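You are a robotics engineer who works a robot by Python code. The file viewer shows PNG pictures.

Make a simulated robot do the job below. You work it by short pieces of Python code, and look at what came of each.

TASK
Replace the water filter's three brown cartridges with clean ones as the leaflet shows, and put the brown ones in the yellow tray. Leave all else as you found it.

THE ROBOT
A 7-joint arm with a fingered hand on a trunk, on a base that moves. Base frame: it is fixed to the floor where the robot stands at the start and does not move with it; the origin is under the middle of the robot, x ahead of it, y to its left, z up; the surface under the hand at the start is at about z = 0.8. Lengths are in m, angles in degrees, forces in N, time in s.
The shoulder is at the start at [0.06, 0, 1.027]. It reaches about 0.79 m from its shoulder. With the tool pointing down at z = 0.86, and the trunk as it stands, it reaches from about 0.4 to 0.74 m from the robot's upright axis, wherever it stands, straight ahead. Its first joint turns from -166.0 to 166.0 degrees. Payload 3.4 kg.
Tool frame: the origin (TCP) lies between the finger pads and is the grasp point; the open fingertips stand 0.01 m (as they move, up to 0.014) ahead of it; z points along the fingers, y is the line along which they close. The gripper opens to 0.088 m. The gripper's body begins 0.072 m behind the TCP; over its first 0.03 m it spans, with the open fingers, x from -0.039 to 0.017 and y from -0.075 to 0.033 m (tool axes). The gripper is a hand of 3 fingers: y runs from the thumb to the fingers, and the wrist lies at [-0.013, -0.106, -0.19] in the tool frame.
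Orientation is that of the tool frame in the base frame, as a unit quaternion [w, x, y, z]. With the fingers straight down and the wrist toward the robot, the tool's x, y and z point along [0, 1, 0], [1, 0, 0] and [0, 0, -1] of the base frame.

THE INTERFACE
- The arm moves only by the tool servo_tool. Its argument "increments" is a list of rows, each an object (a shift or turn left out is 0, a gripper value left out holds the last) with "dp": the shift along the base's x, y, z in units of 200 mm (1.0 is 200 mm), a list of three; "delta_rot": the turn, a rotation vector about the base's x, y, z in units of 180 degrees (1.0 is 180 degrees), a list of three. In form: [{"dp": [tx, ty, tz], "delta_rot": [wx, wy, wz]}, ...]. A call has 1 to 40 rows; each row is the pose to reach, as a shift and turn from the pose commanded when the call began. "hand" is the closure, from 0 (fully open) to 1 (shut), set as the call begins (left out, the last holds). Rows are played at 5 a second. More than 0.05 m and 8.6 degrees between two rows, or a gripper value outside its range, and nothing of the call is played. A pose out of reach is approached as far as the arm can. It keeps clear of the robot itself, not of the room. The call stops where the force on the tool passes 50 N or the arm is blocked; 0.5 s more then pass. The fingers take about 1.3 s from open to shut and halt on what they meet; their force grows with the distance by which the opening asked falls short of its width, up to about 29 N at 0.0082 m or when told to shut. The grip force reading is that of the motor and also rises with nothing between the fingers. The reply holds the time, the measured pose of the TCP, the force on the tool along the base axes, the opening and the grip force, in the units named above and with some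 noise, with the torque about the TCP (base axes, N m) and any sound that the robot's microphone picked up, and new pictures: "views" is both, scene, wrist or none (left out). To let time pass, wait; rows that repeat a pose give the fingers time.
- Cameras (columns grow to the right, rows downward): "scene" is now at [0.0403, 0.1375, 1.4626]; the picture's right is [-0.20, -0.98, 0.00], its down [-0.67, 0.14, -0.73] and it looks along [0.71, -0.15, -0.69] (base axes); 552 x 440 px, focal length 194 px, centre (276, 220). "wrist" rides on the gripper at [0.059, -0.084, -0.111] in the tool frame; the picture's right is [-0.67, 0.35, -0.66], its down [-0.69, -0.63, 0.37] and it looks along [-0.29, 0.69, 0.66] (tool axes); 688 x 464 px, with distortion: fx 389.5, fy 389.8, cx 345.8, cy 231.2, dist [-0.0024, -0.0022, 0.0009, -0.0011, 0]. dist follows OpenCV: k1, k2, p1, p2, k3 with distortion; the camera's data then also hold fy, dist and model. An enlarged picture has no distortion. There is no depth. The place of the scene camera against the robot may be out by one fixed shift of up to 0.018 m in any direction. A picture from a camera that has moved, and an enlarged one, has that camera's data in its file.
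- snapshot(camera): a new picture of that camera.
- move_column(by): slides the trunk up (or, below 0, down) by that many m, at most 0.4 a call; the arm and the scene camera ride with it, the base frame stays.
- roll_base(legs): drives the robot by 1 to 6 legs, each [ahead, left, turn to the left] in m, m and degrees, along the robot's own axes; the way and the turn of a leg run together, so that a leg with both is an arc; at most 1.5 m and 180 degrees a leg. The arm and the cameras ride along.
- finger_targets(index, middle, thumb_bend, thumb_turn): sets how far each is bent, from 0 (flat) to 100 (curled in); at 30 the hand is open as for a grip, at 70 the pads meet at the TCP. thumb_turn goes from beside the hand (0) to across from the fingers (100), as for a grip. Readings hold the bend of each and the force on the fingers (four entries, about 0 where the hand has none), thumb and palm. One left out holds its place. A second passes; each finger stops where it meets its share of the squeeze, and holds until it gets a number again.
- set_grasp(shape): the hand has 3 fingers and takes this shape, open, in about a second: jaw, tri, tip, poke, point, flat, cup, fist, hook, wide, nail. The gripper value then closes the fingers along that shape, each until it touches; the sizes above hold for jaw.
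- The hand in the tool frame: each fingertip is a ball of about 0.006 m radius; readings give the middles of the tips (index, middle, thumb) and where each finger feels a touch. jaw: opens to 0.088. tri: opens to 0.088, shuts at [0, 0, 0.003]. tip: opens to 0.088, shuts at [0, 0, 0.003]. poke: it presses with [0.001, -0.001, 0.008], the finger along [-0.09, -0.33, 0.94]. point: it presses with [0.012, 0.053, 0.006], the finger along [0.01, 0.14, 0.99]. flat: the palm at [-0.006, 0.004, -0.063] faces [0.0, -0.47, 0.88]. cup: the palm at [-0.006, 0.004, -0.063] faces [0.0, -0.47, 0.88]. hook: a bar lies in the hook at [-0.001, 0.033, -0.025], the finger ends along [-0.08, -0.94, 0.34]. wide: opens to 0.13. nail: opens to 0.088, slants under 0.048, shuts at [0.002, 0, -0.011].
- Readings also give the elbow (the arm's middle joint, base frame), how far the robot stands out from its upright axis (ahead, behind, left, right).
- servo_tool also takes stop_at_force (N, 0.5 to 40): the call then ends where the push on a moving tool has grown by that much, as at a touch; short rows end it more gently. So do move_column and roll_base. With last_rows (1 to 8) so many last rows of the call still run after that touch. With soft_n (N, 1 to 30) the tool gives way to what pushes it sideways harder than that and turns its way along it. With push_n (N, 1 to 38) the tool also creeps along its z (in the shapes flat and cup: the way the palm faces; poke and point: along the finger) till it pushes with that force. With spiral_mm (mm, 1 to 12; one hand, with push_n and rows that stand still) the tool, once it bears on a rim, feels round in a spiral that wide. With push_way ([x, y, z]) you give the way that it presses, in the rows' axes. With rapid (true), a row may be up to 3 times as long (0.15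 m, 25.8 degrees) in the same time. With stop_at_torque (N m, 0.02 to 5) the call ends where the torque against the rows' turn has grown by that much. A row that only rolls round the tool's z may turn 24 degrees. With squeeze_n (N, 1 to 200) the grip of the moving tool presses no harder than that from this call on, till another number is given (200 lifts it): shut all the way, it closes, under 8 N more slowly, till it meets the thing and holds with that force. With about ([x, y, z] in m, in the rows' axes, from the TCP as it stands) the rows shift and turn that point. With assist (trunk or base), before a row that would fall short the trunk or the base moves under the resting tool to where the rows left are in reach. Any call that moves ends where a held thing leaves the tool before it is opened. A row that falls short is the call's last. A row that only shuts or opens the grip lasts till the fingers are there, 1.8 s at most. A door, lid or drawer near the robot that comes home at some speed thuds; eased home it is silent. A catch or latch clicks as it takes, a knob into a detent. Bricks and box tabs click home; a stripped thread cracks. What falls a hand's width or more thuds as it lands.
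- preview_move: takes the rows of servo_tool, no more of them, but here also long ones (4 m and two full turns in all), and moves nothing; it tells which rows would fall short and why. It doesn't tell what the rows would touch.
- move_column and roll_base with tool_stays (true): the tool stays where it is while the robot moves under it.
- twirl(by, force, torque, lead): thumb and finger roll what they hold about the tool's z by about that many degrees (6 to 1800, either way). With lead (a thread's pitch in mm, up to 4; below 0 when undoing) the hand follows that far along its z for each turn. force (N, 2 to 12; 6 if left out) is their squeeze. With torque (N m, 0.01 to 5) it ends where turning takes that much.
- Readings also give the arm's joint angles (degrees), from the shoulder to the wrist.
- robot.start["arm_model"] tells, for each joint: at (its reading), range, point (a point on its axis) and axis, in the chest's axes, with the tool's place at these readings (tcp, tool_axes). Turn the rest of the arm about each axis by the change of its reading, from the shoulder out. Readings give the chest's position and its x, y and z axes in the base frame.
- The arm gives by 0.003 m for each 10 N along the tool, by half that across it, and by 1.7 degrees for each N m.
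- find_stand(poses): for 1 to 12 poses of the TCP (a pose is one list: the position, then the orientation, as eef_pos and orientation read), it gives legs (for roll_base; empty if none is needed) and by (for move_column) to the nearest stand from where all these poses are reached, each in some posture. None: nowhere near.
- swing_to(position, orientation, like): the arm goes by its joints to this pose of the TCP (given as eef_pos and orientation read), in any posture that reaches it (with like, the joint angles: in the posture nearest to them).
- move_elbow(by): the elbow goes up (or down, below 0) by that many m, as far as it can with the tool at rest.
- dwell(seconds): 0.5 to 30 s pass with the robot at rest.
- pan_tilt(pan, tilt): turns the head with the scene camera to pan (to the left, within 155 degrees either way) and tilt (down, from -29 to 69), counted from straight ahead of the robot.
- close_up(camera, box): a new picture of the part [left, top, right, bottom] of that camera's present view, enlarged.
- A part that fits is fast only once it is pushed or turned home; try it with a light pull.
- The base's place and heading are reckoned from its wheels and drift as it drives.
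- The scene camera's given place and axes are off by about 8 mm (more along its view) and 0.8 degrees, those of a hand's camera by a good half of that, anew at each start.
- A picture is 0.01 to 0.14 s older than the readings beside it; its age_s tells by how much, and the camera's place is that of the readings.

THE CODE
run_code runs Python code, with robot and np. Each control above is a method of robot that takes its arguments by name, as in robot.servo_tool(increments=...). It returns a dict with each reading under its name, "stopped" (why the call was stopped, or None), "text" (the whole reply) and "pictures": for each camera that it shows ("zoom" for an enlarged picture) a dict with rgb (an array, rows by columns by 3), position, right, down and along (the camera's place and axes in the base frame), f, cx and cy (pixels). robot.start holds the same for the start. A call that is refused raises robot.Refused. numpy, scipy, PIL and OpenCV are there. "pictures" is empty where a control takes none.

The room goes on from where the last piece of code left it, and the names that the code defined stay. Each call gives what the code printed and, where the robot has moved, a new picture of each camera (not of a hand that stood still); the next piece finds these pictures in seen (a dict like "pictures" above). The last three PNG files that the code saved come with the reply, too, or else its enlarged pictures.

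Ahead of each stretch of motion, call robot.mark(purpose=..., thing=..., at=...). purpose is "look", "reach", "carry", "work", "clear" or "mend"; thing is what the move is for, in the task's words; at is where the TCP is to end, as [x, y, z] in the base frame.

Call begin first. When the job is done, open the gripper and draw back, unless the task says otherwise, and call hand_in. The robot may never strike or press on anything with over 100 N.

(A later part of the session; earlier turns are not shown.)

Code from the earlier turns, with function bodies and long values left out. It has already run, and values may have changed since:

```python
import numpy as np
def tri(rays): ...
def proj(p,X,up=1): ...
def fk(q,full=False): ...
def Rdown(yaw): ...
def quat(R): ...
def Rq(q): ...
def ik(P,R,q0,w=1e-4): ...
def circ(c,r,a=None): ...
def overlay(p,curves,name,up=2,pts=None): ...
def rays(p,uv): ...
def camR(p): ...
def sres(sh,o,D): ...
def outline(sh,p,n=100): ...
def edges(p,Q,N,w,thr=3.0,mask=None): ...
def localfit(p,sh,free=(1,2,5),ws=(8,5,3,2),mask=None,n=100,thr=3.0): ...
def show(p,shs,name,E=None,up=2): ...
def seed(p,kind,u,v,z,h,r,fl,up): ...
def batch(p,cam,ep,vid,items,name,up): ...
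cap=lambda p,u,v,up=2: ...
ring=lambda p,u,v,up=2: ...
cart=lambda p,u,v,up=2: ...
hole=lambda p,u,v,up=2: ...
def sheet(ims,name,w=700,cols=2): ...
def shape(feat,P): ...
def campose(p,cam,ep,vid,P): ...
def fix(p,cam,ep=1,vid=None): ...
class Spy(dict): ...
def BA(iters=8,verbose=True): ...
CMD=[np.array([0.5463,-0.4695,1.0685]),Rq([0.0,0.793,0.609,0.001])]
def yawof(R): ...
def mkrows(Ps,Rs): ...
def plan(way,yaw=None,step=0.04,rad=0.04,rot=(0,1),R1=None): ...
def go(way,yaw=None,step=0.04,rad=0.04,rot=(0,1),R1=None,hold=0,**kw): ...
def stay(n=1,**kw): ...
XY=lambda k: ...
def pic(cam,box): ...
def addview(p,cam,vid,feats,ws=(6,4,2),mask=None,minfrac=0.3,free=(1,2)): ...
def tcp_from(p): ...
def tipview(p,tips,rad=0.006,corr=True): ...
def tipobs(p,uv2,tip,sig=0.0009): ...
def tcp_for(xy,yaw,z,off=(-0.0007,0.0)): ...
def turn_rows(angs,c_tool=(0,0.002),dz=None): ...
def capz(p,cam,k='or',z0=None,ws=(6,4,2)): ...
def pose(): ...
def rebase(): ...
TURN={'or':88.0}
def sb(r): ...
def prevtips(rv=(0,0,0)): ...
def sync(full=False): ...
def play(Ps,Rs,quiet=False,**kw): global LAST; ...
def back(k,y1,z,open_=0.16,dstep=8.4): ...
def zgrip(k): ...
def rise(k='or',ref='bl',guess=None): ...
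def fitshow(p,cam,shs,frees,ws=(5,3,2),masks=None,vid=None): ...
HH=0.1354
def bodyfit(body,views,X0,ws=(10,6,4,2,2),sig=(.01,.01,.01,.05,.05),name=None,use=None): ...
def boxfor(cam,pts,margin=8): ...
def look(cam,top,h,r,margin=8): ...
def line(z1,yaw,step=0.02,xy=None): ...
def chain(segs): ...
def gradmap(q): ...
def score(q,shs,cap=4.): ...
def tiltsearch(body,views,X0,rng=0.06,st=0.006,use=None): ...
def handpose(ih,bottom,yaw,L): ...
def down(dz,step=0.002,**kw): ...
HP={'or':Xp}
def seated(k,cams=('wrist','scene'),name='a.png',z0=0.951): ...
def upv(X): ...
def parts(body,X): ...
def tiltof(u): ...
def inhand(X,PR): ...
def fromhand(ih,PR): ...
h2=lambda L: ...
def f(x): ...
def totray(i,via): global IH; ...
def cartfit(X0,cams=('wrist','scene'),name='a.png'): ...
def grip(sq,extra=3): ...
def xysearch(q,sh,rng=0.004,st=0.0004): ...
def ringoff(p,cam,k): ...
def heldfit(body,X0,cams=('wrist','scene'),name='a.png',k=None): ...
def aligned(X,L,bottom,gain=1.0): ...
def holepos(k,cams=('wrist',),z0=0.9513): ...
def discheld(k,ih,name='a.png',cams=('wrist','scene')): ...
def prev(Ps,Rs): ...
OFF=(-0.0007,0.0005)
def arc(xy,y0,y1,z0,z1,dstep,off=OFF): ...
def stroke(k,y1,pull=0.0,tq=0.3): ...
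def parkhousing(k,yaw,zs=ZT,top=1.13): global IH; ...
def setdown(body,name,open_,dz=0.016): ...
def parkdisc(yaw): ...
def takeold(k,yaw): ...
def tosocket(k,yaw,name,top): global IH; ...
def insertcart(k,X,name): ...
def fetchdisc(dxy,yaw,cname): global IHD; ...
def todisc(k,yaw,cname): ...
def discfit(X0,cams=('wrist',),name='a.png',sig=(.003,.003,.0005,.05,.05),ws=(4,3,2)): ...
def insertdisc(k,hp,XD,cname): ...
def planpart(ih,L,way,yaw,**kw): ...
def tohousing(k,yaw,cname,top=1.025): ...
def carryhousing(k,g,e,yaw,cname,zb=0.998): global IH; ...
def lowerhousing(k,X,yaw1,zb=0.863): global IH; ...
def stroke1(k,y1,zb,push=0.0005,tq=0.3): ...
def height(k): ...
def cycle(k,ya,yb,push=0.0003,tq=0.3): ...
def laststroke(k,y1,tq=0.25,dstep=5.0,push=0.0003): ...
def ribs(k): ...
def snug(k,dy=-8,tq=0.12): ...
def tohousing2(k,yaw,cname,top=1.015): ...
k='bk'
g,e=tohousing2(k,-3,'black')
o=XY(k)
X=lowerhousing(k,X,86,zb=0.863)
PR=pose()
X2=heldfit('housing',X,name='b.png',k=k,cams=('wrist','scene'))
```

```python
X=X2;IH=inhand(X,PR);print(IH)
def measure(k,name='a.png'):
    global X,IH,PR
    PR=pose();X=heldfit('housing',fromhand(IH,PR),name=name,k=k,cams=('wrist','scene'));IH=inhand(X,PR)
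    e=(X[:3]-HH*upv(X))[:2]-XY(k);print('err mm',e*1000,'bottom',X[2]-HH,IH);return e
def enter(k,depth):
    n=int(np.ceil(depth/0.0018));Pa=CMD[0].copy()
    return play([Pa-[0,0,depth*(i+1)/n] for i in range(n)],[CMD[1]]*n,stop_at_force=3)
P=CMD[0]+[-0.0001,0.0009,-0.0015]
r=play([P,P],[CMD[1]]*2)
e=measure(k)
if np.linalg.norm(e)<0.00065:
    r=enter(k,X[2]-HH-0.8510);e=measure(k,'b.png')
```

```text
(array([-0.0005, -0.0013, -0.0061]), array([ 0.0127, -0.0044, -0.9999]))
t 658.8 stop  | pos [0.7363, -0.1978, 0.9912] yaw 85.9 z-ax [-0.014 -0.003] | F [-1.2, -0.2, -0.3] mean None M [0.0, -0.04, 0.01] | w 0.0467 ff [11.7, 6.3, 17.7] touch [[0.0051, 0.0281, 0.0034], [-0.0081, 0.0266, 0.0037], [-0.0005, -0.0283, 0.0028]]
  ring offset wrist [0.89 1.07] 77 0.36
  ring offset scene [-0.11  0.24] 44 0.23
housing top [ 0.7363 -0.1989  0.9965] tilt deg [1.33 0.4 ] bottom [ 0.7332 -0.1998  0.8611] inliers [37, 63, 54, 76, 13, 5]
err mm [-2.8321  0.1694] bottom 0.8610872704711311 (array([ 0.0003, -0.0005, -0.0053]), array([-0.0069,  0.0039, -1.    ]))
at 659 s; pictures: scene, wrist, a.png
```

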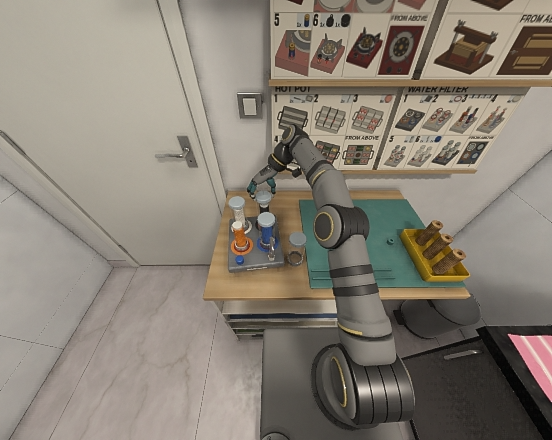

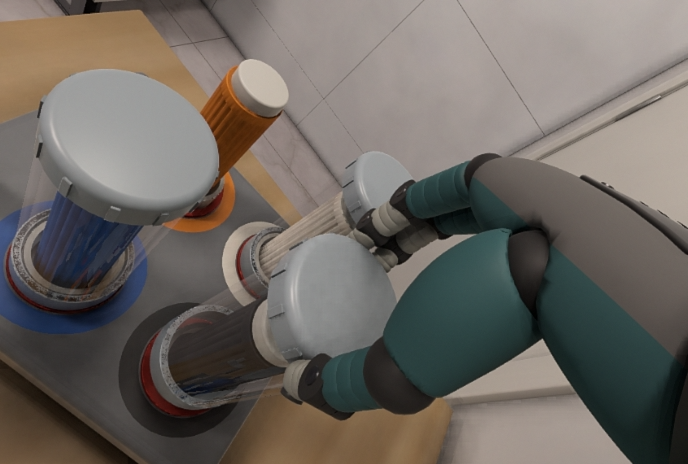

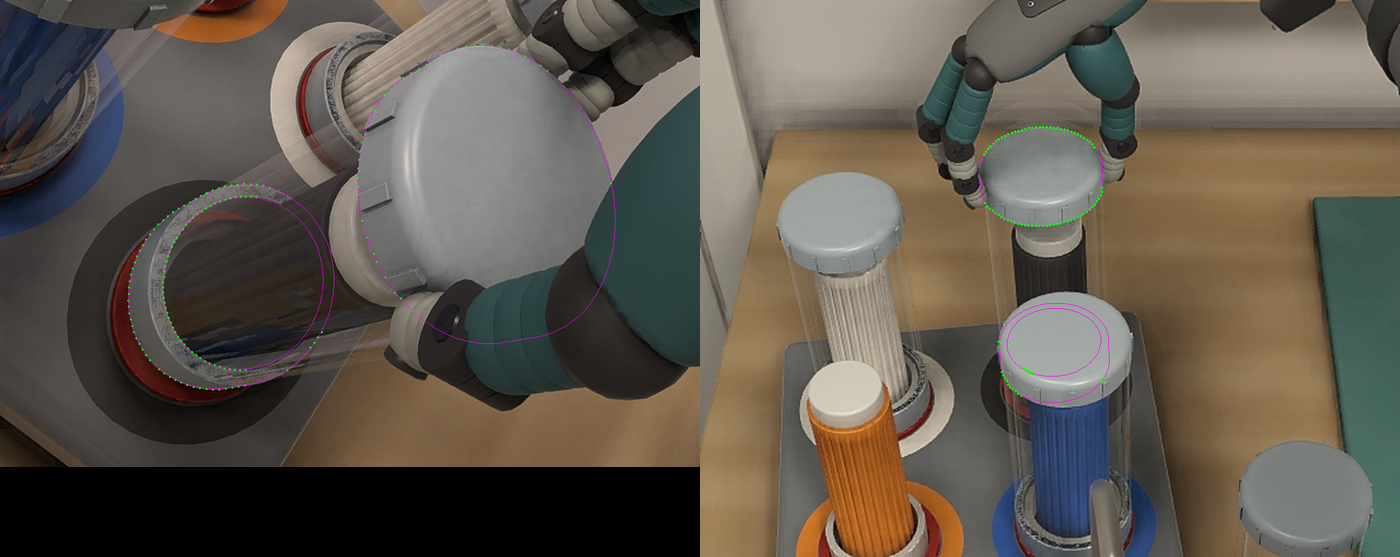

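```python
import time
for i in range(3):
    e=measure(k)
    time.sleep(0.17)
r=robot.dwell(seconds=0.5);print(r['time_s'],r['finger forces'],r['touch'],r['fingertips'])
e=measure(k)
```

```text
ring offset wrist [0.88 1.1 ] 78 0.39
  ring offset scene [-0.14  0.24] 44 0.21
housing top [ 0.7363 -0.1988  0.9965] tilt deg [1.33 0.43] bottom [ 0.7332 -0.1998  0.8611] inliers [38, 56, 53, 80, 13, 4]
err mm [-2.8413  0.1898] bottom 0.8611245635078867 (array([ 0.0003, -0.0005, -0.0053]), array([-0.0069,  0.0044, -1.    ]))
  ring offset wrist [0.86 1.09] 77 0.36
  ring offset scene [-0.16  0.25] 43 0.17
housing top [ 0.7363 -0.1989  0.9965] tilt deg [1.34 0.42] bottom [ 0.7332 -0.1998  0.8611] inliers [39, 55, 53, 80, 13, 3]
err mm [-2.837   0.1766] bottom 0.8611177936815669 (array([ 0.0003, -0.0005, -0.0053]), array([-0.0071,  0.0043, -1.    ]))
  ring offset wrist [0.86 1.1 ] 77 0.36
  ring offset scene [-0.14  0.24] 44 0.21
housing top [ 0.7364 -0.1988  0.9965] tilt deg [1.35 0.42] bottom [ 0.7332 -0.1998  0.8611] inliers [36, 55, 49, 80, 13, 4]
err mm [-2.8324  0.1865] bottom 0.861065198627093 (array([ 0.0003, -0.0005, -0.0053]), array([-0.0072,  0.0044, -1.    ]))
659.3 [11.6, 6.2, 0.1, 0.0, 17.7, 0.0] [[0.0047, 0.0279, 0.0028], [-0.0077, 0.0267, 0.0038], [0.0003, -0.0273, 0.0033]] [[0.0045, 0.0312, 0.0027], [-0.0094, 0.0296, 0.0051], [-0.0002, -0.0316, 0.0022]]
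  ring offset wrist [0.91 1.07] 77 0.39
  ring offset scene [-0.06  0.25] 43 0.26
housing top [ 0.7363 -0.1988  0.9963] tilt deg [1.37 0.43] bottom [ 0.7331 -0.1998  0.8609] inliers [37, 56, 52, 78, 15, 5]
err mm [-2.9087  0.233 ] bottom 0.8608989176606693 (array([ 0.0003, -0.0004, -0.0052]), array([-0.0073,  0.0046, -1.    ]))
at 659 s; pictures: scene, wrist, a.png
```

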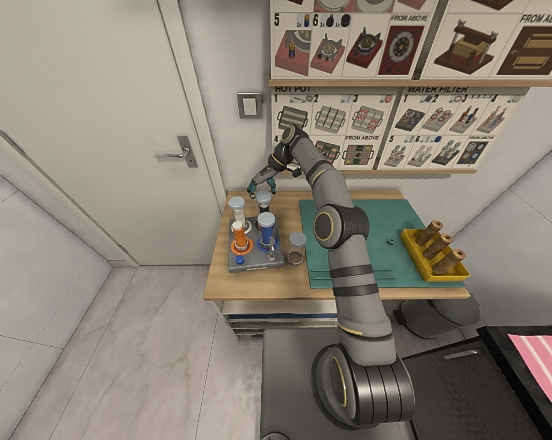

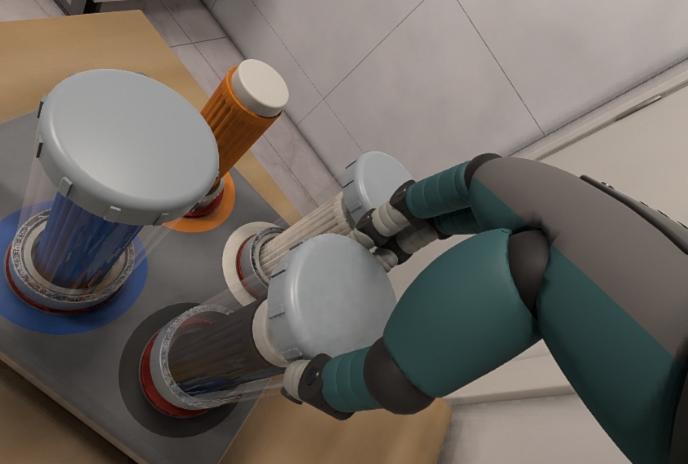

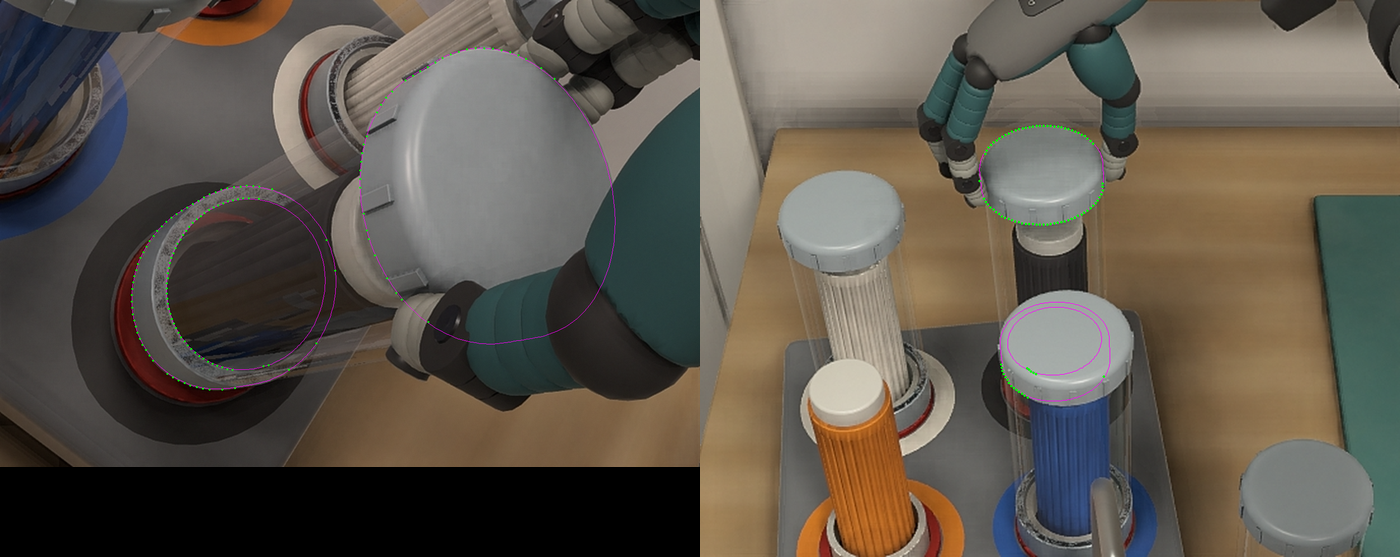

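```python
P=CMD[0]+[0.0029,-0.0002,-0.0008]
r=play([(P+CMD[0])/2,P,P],[CMD[1]]*3)
e=measure(k)
if np.linalg.norm(e)<0.00065:
    r=enter(k,X[2]-HH-0.8510);e=measure(k,'b.png')
```

```text
t 660.0 stop  | pos [0.739, -0.1979, 0.989] yaw 85.9 z-ax [-0.014 -0.003] | F [-0.9, 0.3, -1.6] mean None M [0.0, -0.02, 0.03] | w 0.0466 ff [11.7, 6.2, 17.7] touch [[0.0053, 0.0283, 0.0035], [-0.0079, 0.0272, 0.0041], [0.0003, -0.0278, 0.0026]]
  ring offset wrist [2.1  1.59] 77 0.17
  ring offset scene [-0.08  0.16] 45 0.25
housing top [ 0.7388 -0.1996  0.994 ] tilt deg [1.3  0.31] bottom [ 0.7357 -0.2004  0.8586] inliers [48, 72, 63, 80, 4, 4]
err mm [-0.2607 -0.3634] bottom 0.858646087861832 (array([ 0.0016, -0.0018, -0.0063]), array([-0.006 ,  0.0012, -1.    ]))
t 661.7 stop stopped in row 5: the force on the tool changed by as much as was aske | pos [0.7392, -0.1993, 0.9827] yaw 86.0 z-ax [-0.016 -0.001] | F [-3.8, -1.6, -1.4] mean None M [0.07, -0.04, 0.03] | w 0.0466 ff [10.6, 5.9, 18.0] touch [[0.0039, 0.0268, 0.0048], [-0.0088, 0.025, 0.0045], [0.0019, -0.0295, 0.0027]]
  ring offset wrist [0.63 0.94] 82 0.31
  ring offset scene [0.07 0.19] 47 0.29
housing top [ 0.7359 -0.2     0.9882] tilt deg [-0.04  0.  ] bottom [ 0.736  -0.2     0.8528] inliers [49, 72, 56, 75, 23, 3]
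err mm [-0.0495 -0.0031] bottom 0.852762109660155 (array([ 0.0021, -0.0012, -0.0056]), array([ 0.0182, -0.0043, -0.9998]))
at 662 s; pictures: scene, wrist, a.png, b.png
```

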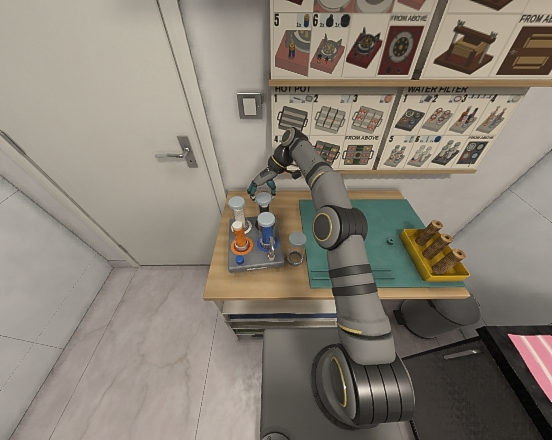

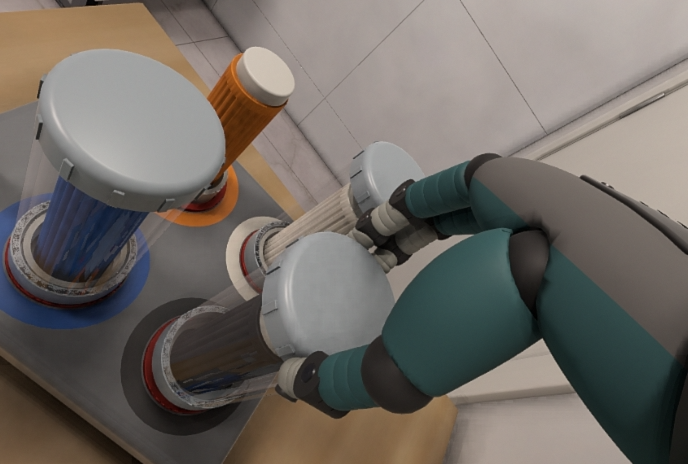

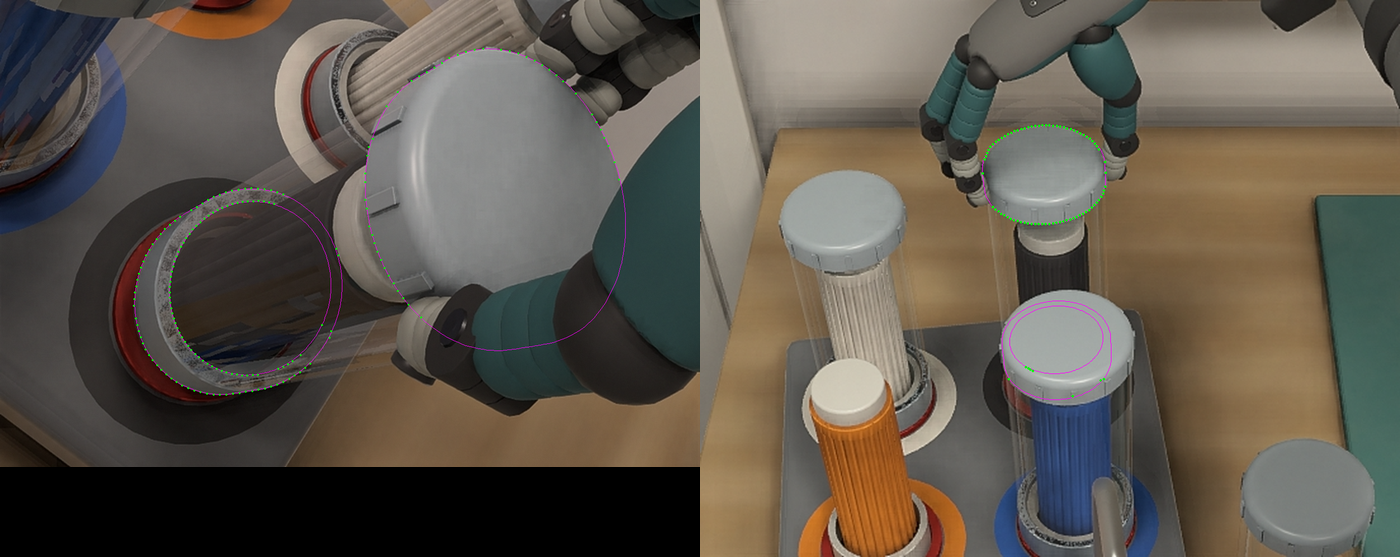

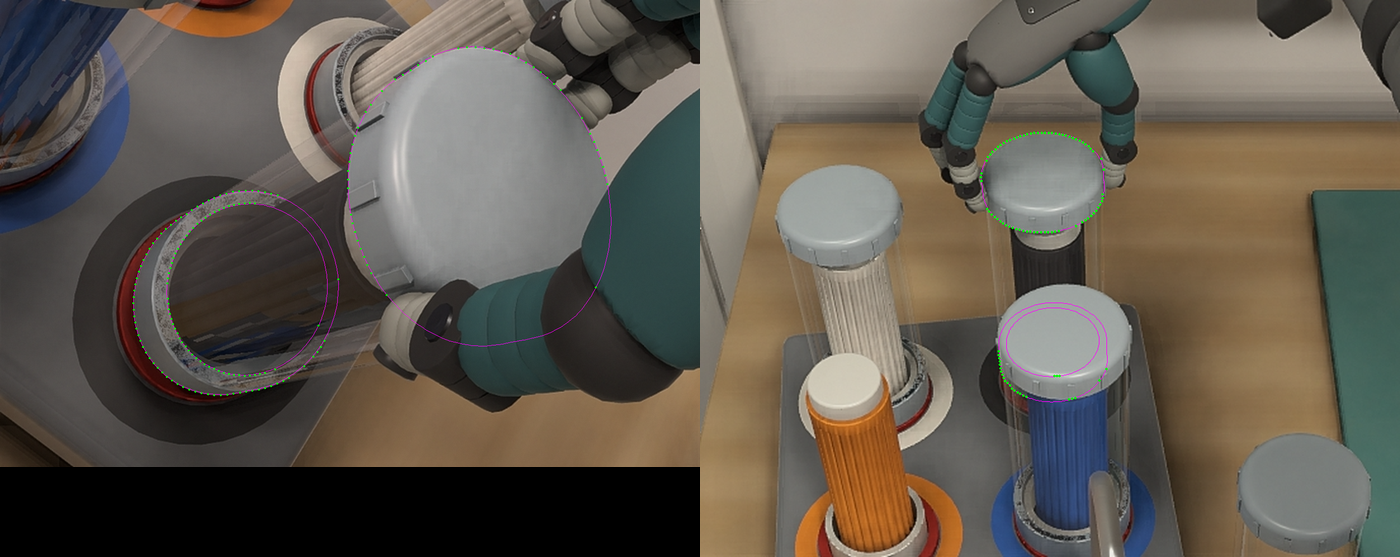

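```python
TURN[k]=1105.
IH=(np.array([0.0005,-0.001,IH[0][2]]),np.array([0.012,-0.003,-1.0]))
robot.mark(purpose="work", thing="screw the black ring's housing down", at=[float(o[0]),float(o[1]),0.9735])
r=stroke1(k,-78,X[2]-HH)
Xh=height(k)
if not r['stopped']:
    for i in range(2):
        r=cycle(k,90,-80)
        if r['stopped']: break
    Xh=height(k)
```

```text
[-0.0024 -0.0006 -0.0008]
t 666.6 stop  | pos [0.7358, -0.1995, 0.9815] yaw -78.1 z-ax [ 0.016 -0.002] | F [0.5, 0.3, -2.2] mean None M [0.04, 0.0, -0.01] | w 0.046 ff [11.0, 6.8, 18.0] touch [[0.0051, 0.0277, 0.0044], [-0.0076, 0.0268, 0.0041], [0.0005, -0.0278, 0.0025]]
  ring offset wrist [-0.71  1.5 ] 61 0.5
housing top [ 0.7359 -0.2     0.9857] tilt deg [-0.04  0.13] bottom [ 0.736  -0.2003  0.8503] inliers [56, 74, 69]
TURN 941 expected mm 7.84 seen mm 6.89
t 672.4 stop  | pos [0.7357, -0.2006, 0.9822] yaw 89.9 z-ax [-0.008  0.008] | F [0.9, -0.2, -0.5] mean None M [0.0, 0.04, -0.02] | w 0.0754 ff [0.0, 0.0, 0.0] touch None
t 674.3 stop  | pos [0.7357, -0.2004, 0.982] yaw 89.8 z-ax [-0.01   0.008] | F [-0.1, 0.5, -0.1] mean [-0.13, 0.0, 0.14] M [-0.01, 0.01, 0.03] | w 0.048 ff [10.5, 6.1, 17.2] touch [[0.0052, 0.0289, 0.0037], [-0.0082, 0.0276, 0.0032], [-0.0002, -0.0272, 0.003]]
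t 679.2 stop  | pos [0.7373, -0.1989, 0.9789] yaw -80.4 z-ax [ 0.008 -0.005] | F [3.3, 3.0, 0.7] mean None M [-0.02, 0.03, -0.02] | w 0.046 ff [10.7, 6.6, 18.6] touch [[0.0042, 0.0288, 0.0025], [-0.0073, 0.0279, 0.0038], [0.0007, -0.0271, 0.0025]]
t 685.2 stop  | pos [0.7355, -0.2002, 0.9803] yaw 90.0 z-ax [-0.01   0.006] | F [-0.3, -0.8, -0.2] mean None M [0.01, 0.0, -0.02] | w 0.0739 ff [0.1, 0.0, 0.0] touch None
t 687.1 stop  | pos [0.7352, -0.1999, 0.9804] yaw 89.9 z-ax [-0.01   0.006] | F [-1.4, 0.7, -0.1] mean [-0.31, 0.39, -0.01] M [0.01, -0.01, 0.03] | w 0.0481 ff [11.4, 6.3, 17.1] touch [[0.0054, 0.0289, 0.0024], [-0.009, 0.0279, 0.0046], [0.0003, -0.0263, 0.003]]
t 692.0 stop  | pos [0.7389, -0.1981, 0.9793] yaw -80.1 z-ax [ 0.013 -0.009] | F [3.2, 1.4, 0.9] mean None M [0.12, 0.01, 0.05] | w 0.0465 ff [10.7, 6.2, 17.6] touch [[0.0048, 0.0276, 0.0038], [-0.0083, 0.0279, 0.003], [-0.0014, -0.0284, 0.0033]]
  ring offset wrist [-0.81  0.7 ] 67 0.43
housing top [ 0.736  -0.1992  0.9852] tilt deg [-0.06  0.18] bottom [ 0.7361 -0.1996  0.8498] inliers [51, 76, 68]
TURN 601 expected mm 5.01 seen mm 6.39
at 692 s; pictures: scene, wrist, a.png
```

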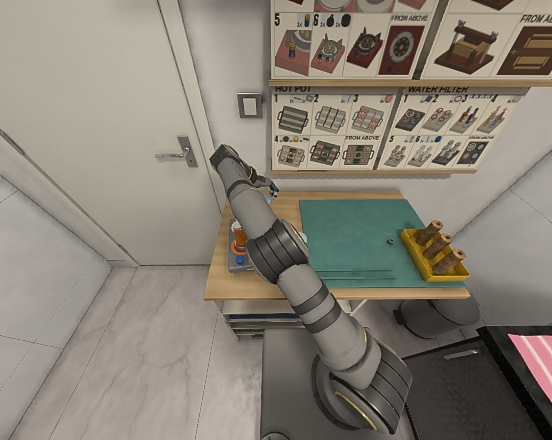

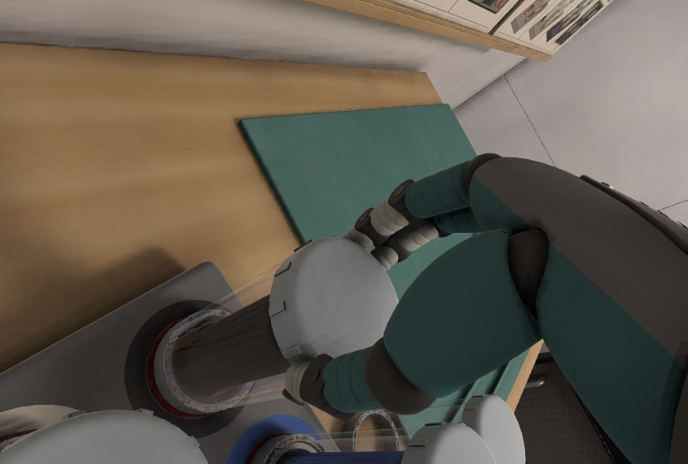

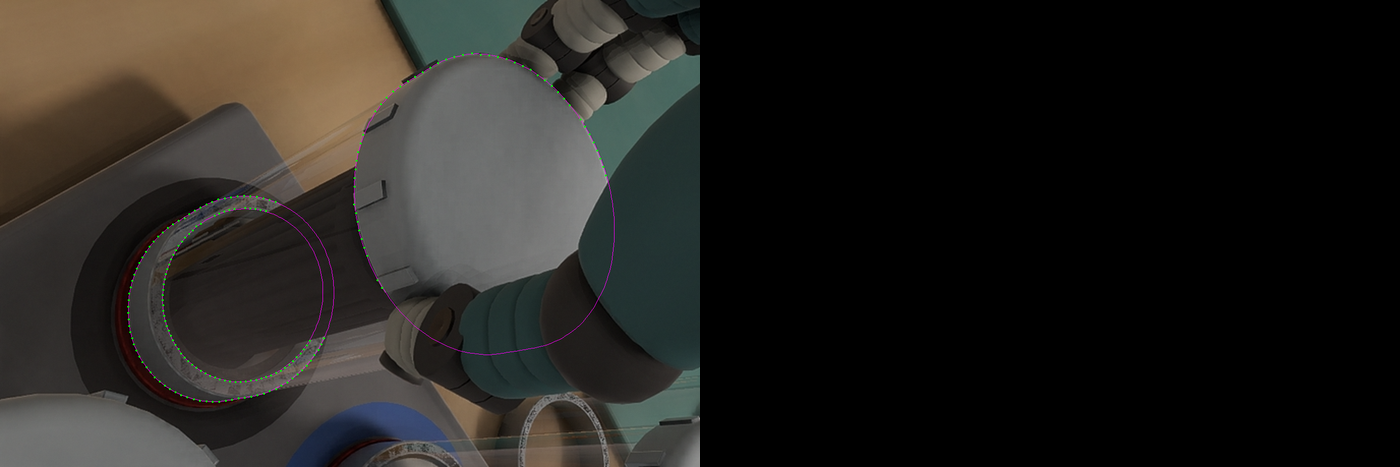

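```python
def cycle2(k,ya,yb,tq=0.25):
    back(k,ya,zgrip(k));grip(18);print('expected mm',round(TURN[k]/120,2),end=' ');rise(k);return stroke(k,yb,pull=-0.0003,tq=tq)
for i in range(3):
    r=cycle2(k,90,-80)
    if r['stopped']: break
print(TURN)
```

```text
t 697.9 stop  | pos [0.7338, -0.2003, 0.9783] yaw 89.9 z-ax [-0.006  0.   ] | F [0.7, 0.2, -0.2] mean None M [0.01, 0.02, 0.0] | w 0.0765 ff [0.1, 0.0, 0.1] touch None
t 700.3 stop  | pos [0.7335, -0.2002, 0.9778] yaw 89.8 z-ax [-0.008  0.002] | F [-0.4, 0.2, -0.4] mean [-0.21, 0.28, -0.05] M [0.02, 0.03, 0.02] | w 0.0479 ff [9.6, 6.4, 16.8] touch [[0.0054, 0.029, 0.0031], [-0.009, 0.0287, 0.0036], [0.0002, -0.0268, 0.0024]]
expected mm 5.01 {'cap_bk': (4.95, 84), 'cap_bl': (0.13, 94), 'ring_bl': (0.4, 78)}
t 705.1 stop  | pos [0.7397, -0.1983, 0.9773] yaw -79.8 z-ax [ 0.012 -0.003] | F [5.7, 3.4, 0.4] mean None M [0.01, -0.03, 0.04] | w 0.0466 ff [10.9, 6.4, 18.6] touch [[0.0051, 0.0279, 0.0031], [-0.0073, 0.0278, 0.0025], [0.0001, -0.0277, 0.0032]]
t 712.2 stop  | pos [0.7339, -0.199, 0.9766] yaw 89.7 z-ax [-0.004  0.002] | F [0.6, 0.8, -0.4] mean None M [0.0, 0.03, -0.01] | w 0.073 ff [0.1, 0.0, 0.0] touch None
t 714.5 stop  | pos [0.7348, -0.2004, 0.9764] yaw 89.7 z-ax [-0.004  0.   ] | F [0.2, -0.1, 0.9] mean [-0.12, -0.5, 0.11] M [-0.02, 0.0, 0.04] | w 0.0479 ff [11.1, 6.2, 17.7] touch [[0.0043, 0.028, 0.0038], [-0.009, 0.0288, 0.0027], [-0.0001, -0.0269, 0.0027]]
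expected mm 3.59 {'cap_bk': (3.57, 81), 'cap_bl': (0.2, 94), 'ring_bl': (0.39, 78)}
t 719.3 stop  | pos [0.7378, -0.1979, 0.9766] yaw -80.1 z-ax [ 0.01  -0.003] | F [3.3, 3.5, 0.0] mean None M [0.05, -0.01, 0.0] | w 0.047 ff [10.7, 5.6, 19.3] touch [[0.0049, 0.0282, 0.0029], [-0.0081, 0.028, 0.0032], [0.0005, -0.0268, 0.0032]]
t 726.0 stop  | pos [0.7338, -0.2013, 0.9753] yaw 89.9 z-ax [-0.006  0.004] | F [0.1, -1.2, -0.3] mean None M [-0.02, 0.0, 0.03] | w 0.0741 ff [0.1, 0.0, 0.0] touch None
t 728.4 stop  | pos [0.7336, -0.2011, 0.9752] yaw 89.8 z-ax [-0.006  0.004] | F [-1.8, 0.4, -0.3] mean [-0.54, -0.02, 0.16] M [-0.01, 0.02, 0.02] | w 0.0479 ff [11.0, 6.3, 17.1] touch [[0.0033, 0.0285, 0.0035], [-0.0086, 0.0295, 0.0032], [0.0, -0.0265, 0.0032]]
expected mm 2.17 {'cap_bk': (2.21, 78), 'cap_bl': (0.24, 93), 'ring_bl': (0.48, 78)}
t 733.2 stop  | pos [0.7375, -0.1978, 0.9746] yaw -80.1 z-ax [ 0.013 -0.011] | F [3.9, 2.6, -1.0] mean None M [0.09, -0.03, 0.02] | w 0.0472 ff [10.5, 6.0, 18.3] touch [[0.0055, 0.0285, 0.0034], [-0.007, 0.0285, 0.0029], [-0.0004, -0.027, 0.0031]]
{'or': 1168.0, 'bk': 90.99838137343284, 'wh': 0.0}
at 733 s; pictures: scene, wrist, 1589_zoom.png, 1594_zoom.png, 1599_zoom.png
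```

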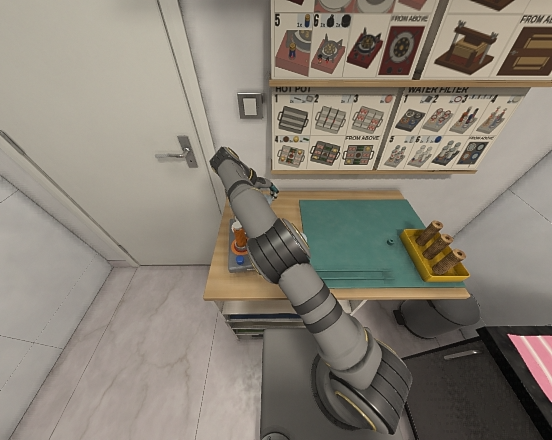

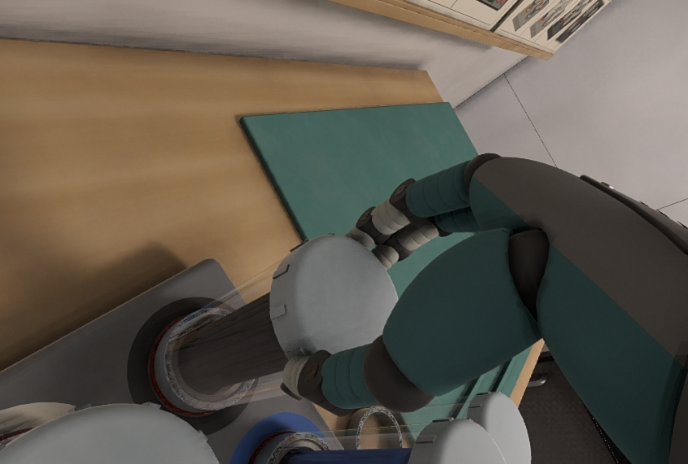

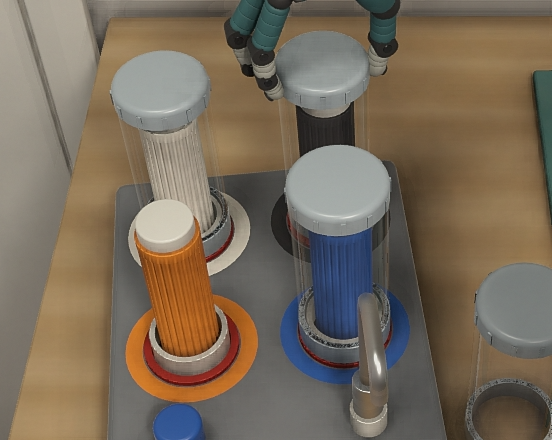

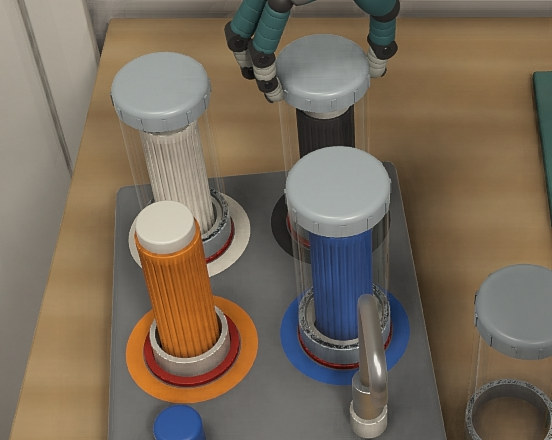

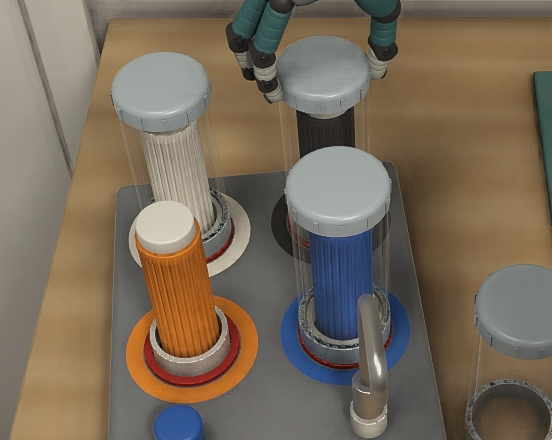

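```python
back(k,65,zgrip(k));grip(18)
r=laststroke(k,-60,tq=0.3)
print(r['text'].splitlines()[-1]);print(TURN)
```

```text
t 739.0 stop  | pos [0.7355, -0.1997, 0.9741] yaw 65.0 z-ax [-0.003  0.005] | F [0.3, 0.0, -0.5] mean None M [0.01, 0.0, 0.01] | w 0.0765 ff [0.1, 0.0, 0.0] touch None
t 741.7 stop  | pos [0.7345, -0.2008, 0.9743] yaw 64.9 z-ax [-0.005  0.005] | F [0.1, 0.0, 0.3] mean [0.05, 0.19, -0.06] M [0.03, -0.02, 0.0] | w 0.0478 ff [10.5, 6.6, 17.0] touch [[0.0047, 0.0293, 0.0035], [-0.0089, 0.0291, 0.0033], [-0.0002, -0.0271, 0.0027]]
t 746.7 stop stopped in row 21: the torque grew by the amount asked; the commanded  | pos [0.7374, -0.1976, 0.9733] yaw -34.1 z-ax [0.013 0.   ] | F [1.7, 1.6, 0.8] mean None M [0.03, -0.03, 0.28] | w 0.0471 ff [10.4, 6.7, 16.0] touch [[0.0046, 0.028, 0.0039], [-0.0079, 0.0286, 0.0031], [-0.0016, -0.0269, 0.0035]]
stopped in row 21: the torque grew by the amount asked; the commanded pose is now the measured one
{'or': 1168.0, 'bk': -8.119479347512083, 'wh': 0.0}
at 747 s; pictures: scene, wrist
```

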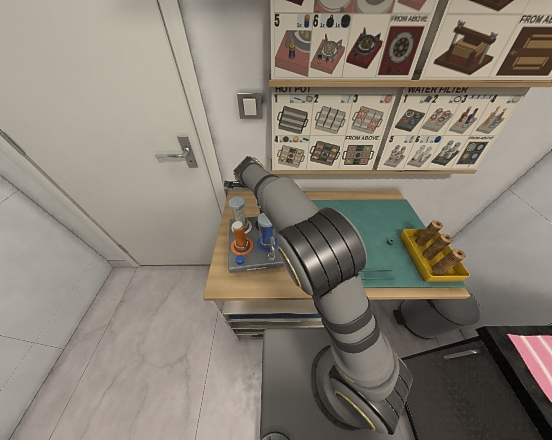

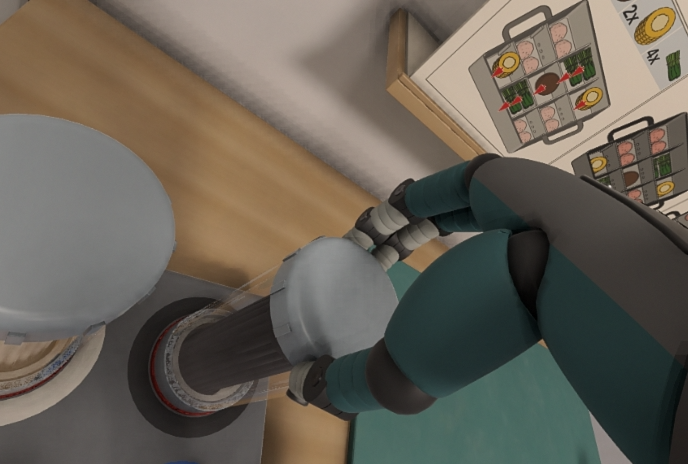

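```python
TURN['bk']=0.
k='or';o=XY(k)
g,e=tohousing2(k,-5,'orange')
p=rise('bk');p=rise('wh')
```

```text
13 every row is in reach
t 751.1 stop  | pos [0.5697, -0.2732, 0.9546] yaw -5.2 z-ax [0.009 0.008] | F [0.4, 0.2, 0.3] mean None M [0.01, 0.01, 0.01] | w 0.0732 ff [0.0, 0.0, 0.0] touch None
housing top [ 0.5686 -0.2745  0.9358] tilt deg [-0.16  0.04] bottom [ 0.569  -0.2746  0.8004] inliers [69, 89, 94]
housing - tcp [ 0.0004 -0.0002 -0.0188]
{'cap_bk': (-0.15, 95), 'cap_bl': (0.16, 95), 'ring_bl': (0.35, 78)}
{'cap_wh': (0.01, 95), 'cap_bl': (0.16, 95), 'ring_bl': (0.36, 76)}
at 751 s; pictures: scene, wrist, b.png
```

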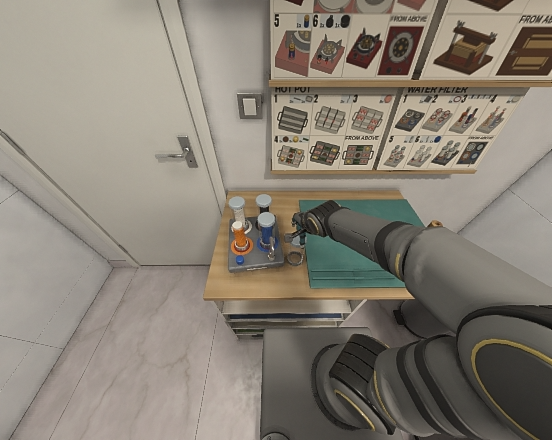

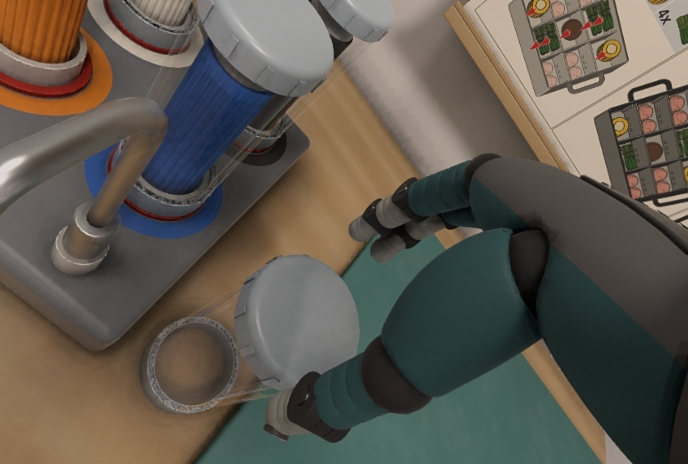

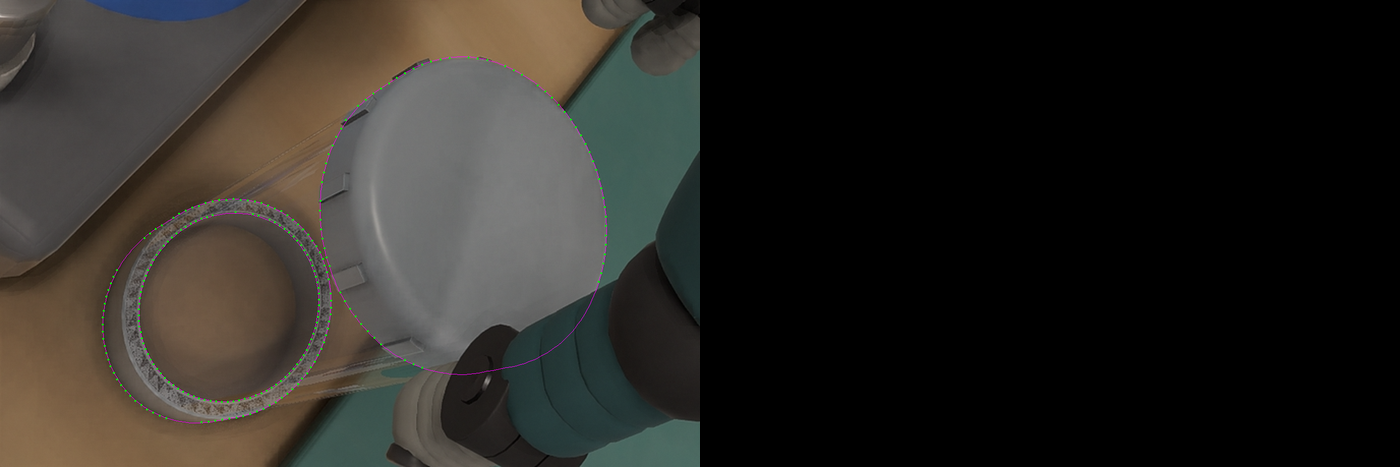

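```python
X=carryhousing(k,g,e,40,'orange')
print('err mm',((X[:3]-HH*upv(X))[:2]-o)*1000)
```

```text
t 752.6 stop  | pos [0.5688, -0.2726, 0.9272] yaw -5.2 z-ax [0.009 0.008] | F [-0.1, -0.1, -0.2] mean None M [0.02, -0.03, -0.01] | w 0.0732 ff [0.0, 0.0, 0.0] touch None
t 754.4 stop  | pos [0.5689, -0.2726, 0.9273] yaw -5.2 z-ax [0.009 0.008] | F [0.1, 0.2, -0.7] mean [0.19, -0.16, -0.15] M [0.0, -0.02, 0.02] | w 0.0485 ff [11.1, 6.5, 17.7] touch [[0.0055, 0.0297, 0.0042], [-0.0076, 0.0288, 0.0022], [-0.0001, -0.0274, 0.003]]
housing top [ 0.5683 -0.2744  0.9351] tilt deg [-0.22  0.08] bottom [ 0.5688 -0.2746  0.7997] inliers [44, 88, 100]
(array([-0.0011,  0.001 , -0.0083]), array([ 0.0119,  0.0008, -0.9999]))
16 every row is in reach
t 758.9 stop  | pos [0.6555, -0.0922, 1.1016] yaw 39.8 z-ax [-0.004  0.015] | F [0.1, -0.3, -1.0] mean [-0.13, -0.12, -1.24] M [0.0, 0.02, -0.03] | w 0.0473 ff [11.4, 6.6, 17.5] touch [[0.0041, 0.0293, 0.0026], [-0.0088, 0.0288, 0.0029], [0.0009, -0.0268, 0.0031]]
  ring offset wrist [0.3  1.07] 82 0.24
housing top [ 0.6565 -0.0941  1.11  ] tilt deg [ 0.13 -0.73] bottom [ 0.6562 -0.0924  0.9746] inliers [43, 90, 88]
(array([-0.0025, -0.0003, -0.0081]), array([ 0.0016, -0.0014, -1.    ])) [ 0.6569 -0.0923]
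err mm [-0.7054 -0.0765]
at 759 s; pictures: scene, wrist, a.png
```

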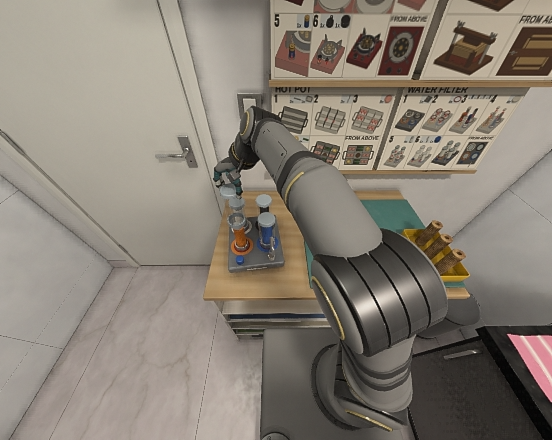

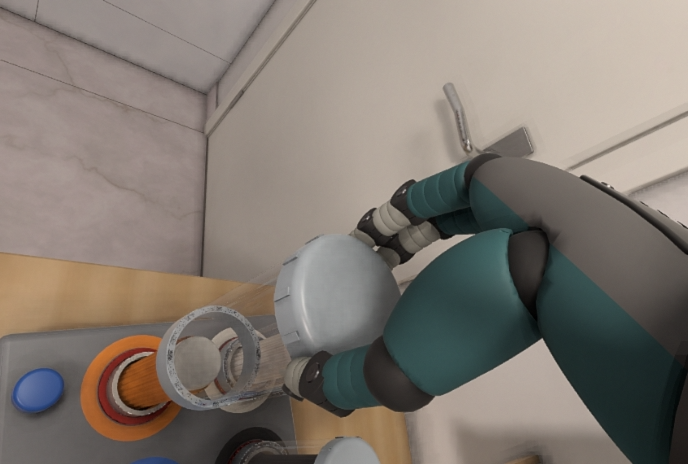

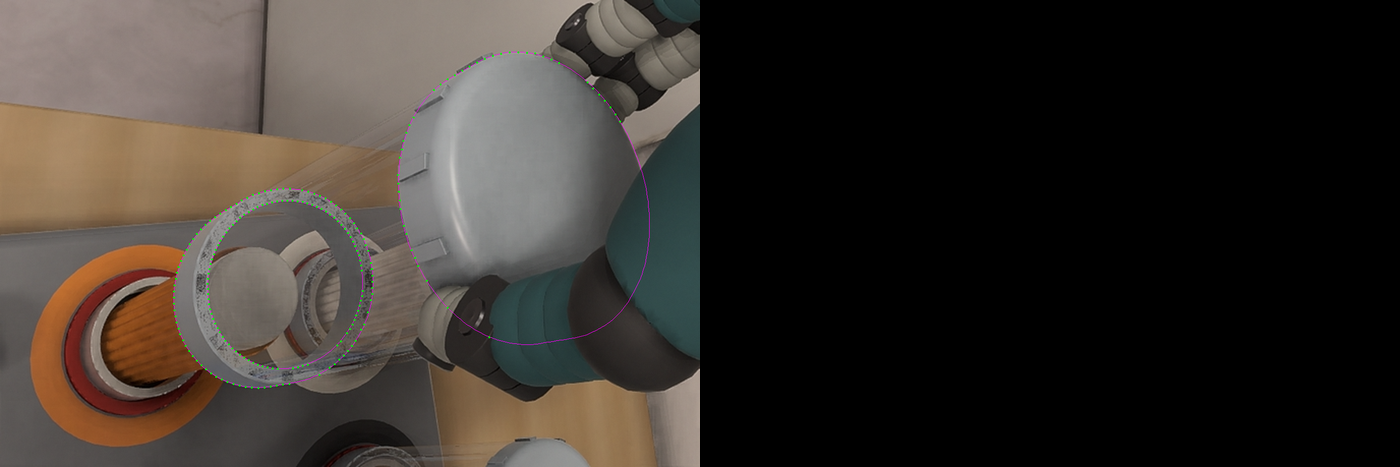

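```python
X=lowerhousing(k,X,104,zb=0.8625)
e=measure(k,'b.png')
```

```text
bias [ 0.0004 -0.0002 -0.0018]
12 every row is in reach
t 761.7 stop  | pos [0.6543, -0.0944, 0.9895] yaw 104.1 z-ax [-0.01   0.001] | F [0.0, 0.5, -0.7] mean [0.07, -0.42, -1.1] M [0.01, -0.01, 0.0] | w 0.0473 ff [11.5, 6.7, 17.4] touch [[0.0043, 0.0285, 0.0031], [-0.0088, 0.0286, 0.0025], [0.0003, -0.0271, 0.0021]]
  ring offset wrist [0.4  0.39] 61 0.24
housing top [ 0.6557 -0.0931  0.9962] tilt deg [ 0.62 -0.  ] bottom [ 0.6542 -0.0931  0.8608] inliers [48, 73, 70]
(array([-0.0015,  0.0004, -0.008 ]), array([ 0.0004, -0.0007, -1.    ])) err mm [-2.6871 -0.7482]
  ring offset wrist [0.4  0.37] 64 0.31
  ring offset scene [0.05 0.15] 82 0.23
housing top [ 0.6556 -0.0934  0.9967] tilt deg [ 0.6  -0.06] bottom [ 0.6542 -0.0932  0.8613] inliers [30, 72, 68, 59, 74, 67]
err mm [-2.7021 -0.9003] bottom 0.8612831350805913 (array([-0.0014,  0.0001, -0.0085]), array([ 0.001 , -0.0016, -1.    ]))
at 762 s; pictures: scene, wrist, a.png, b.png
```

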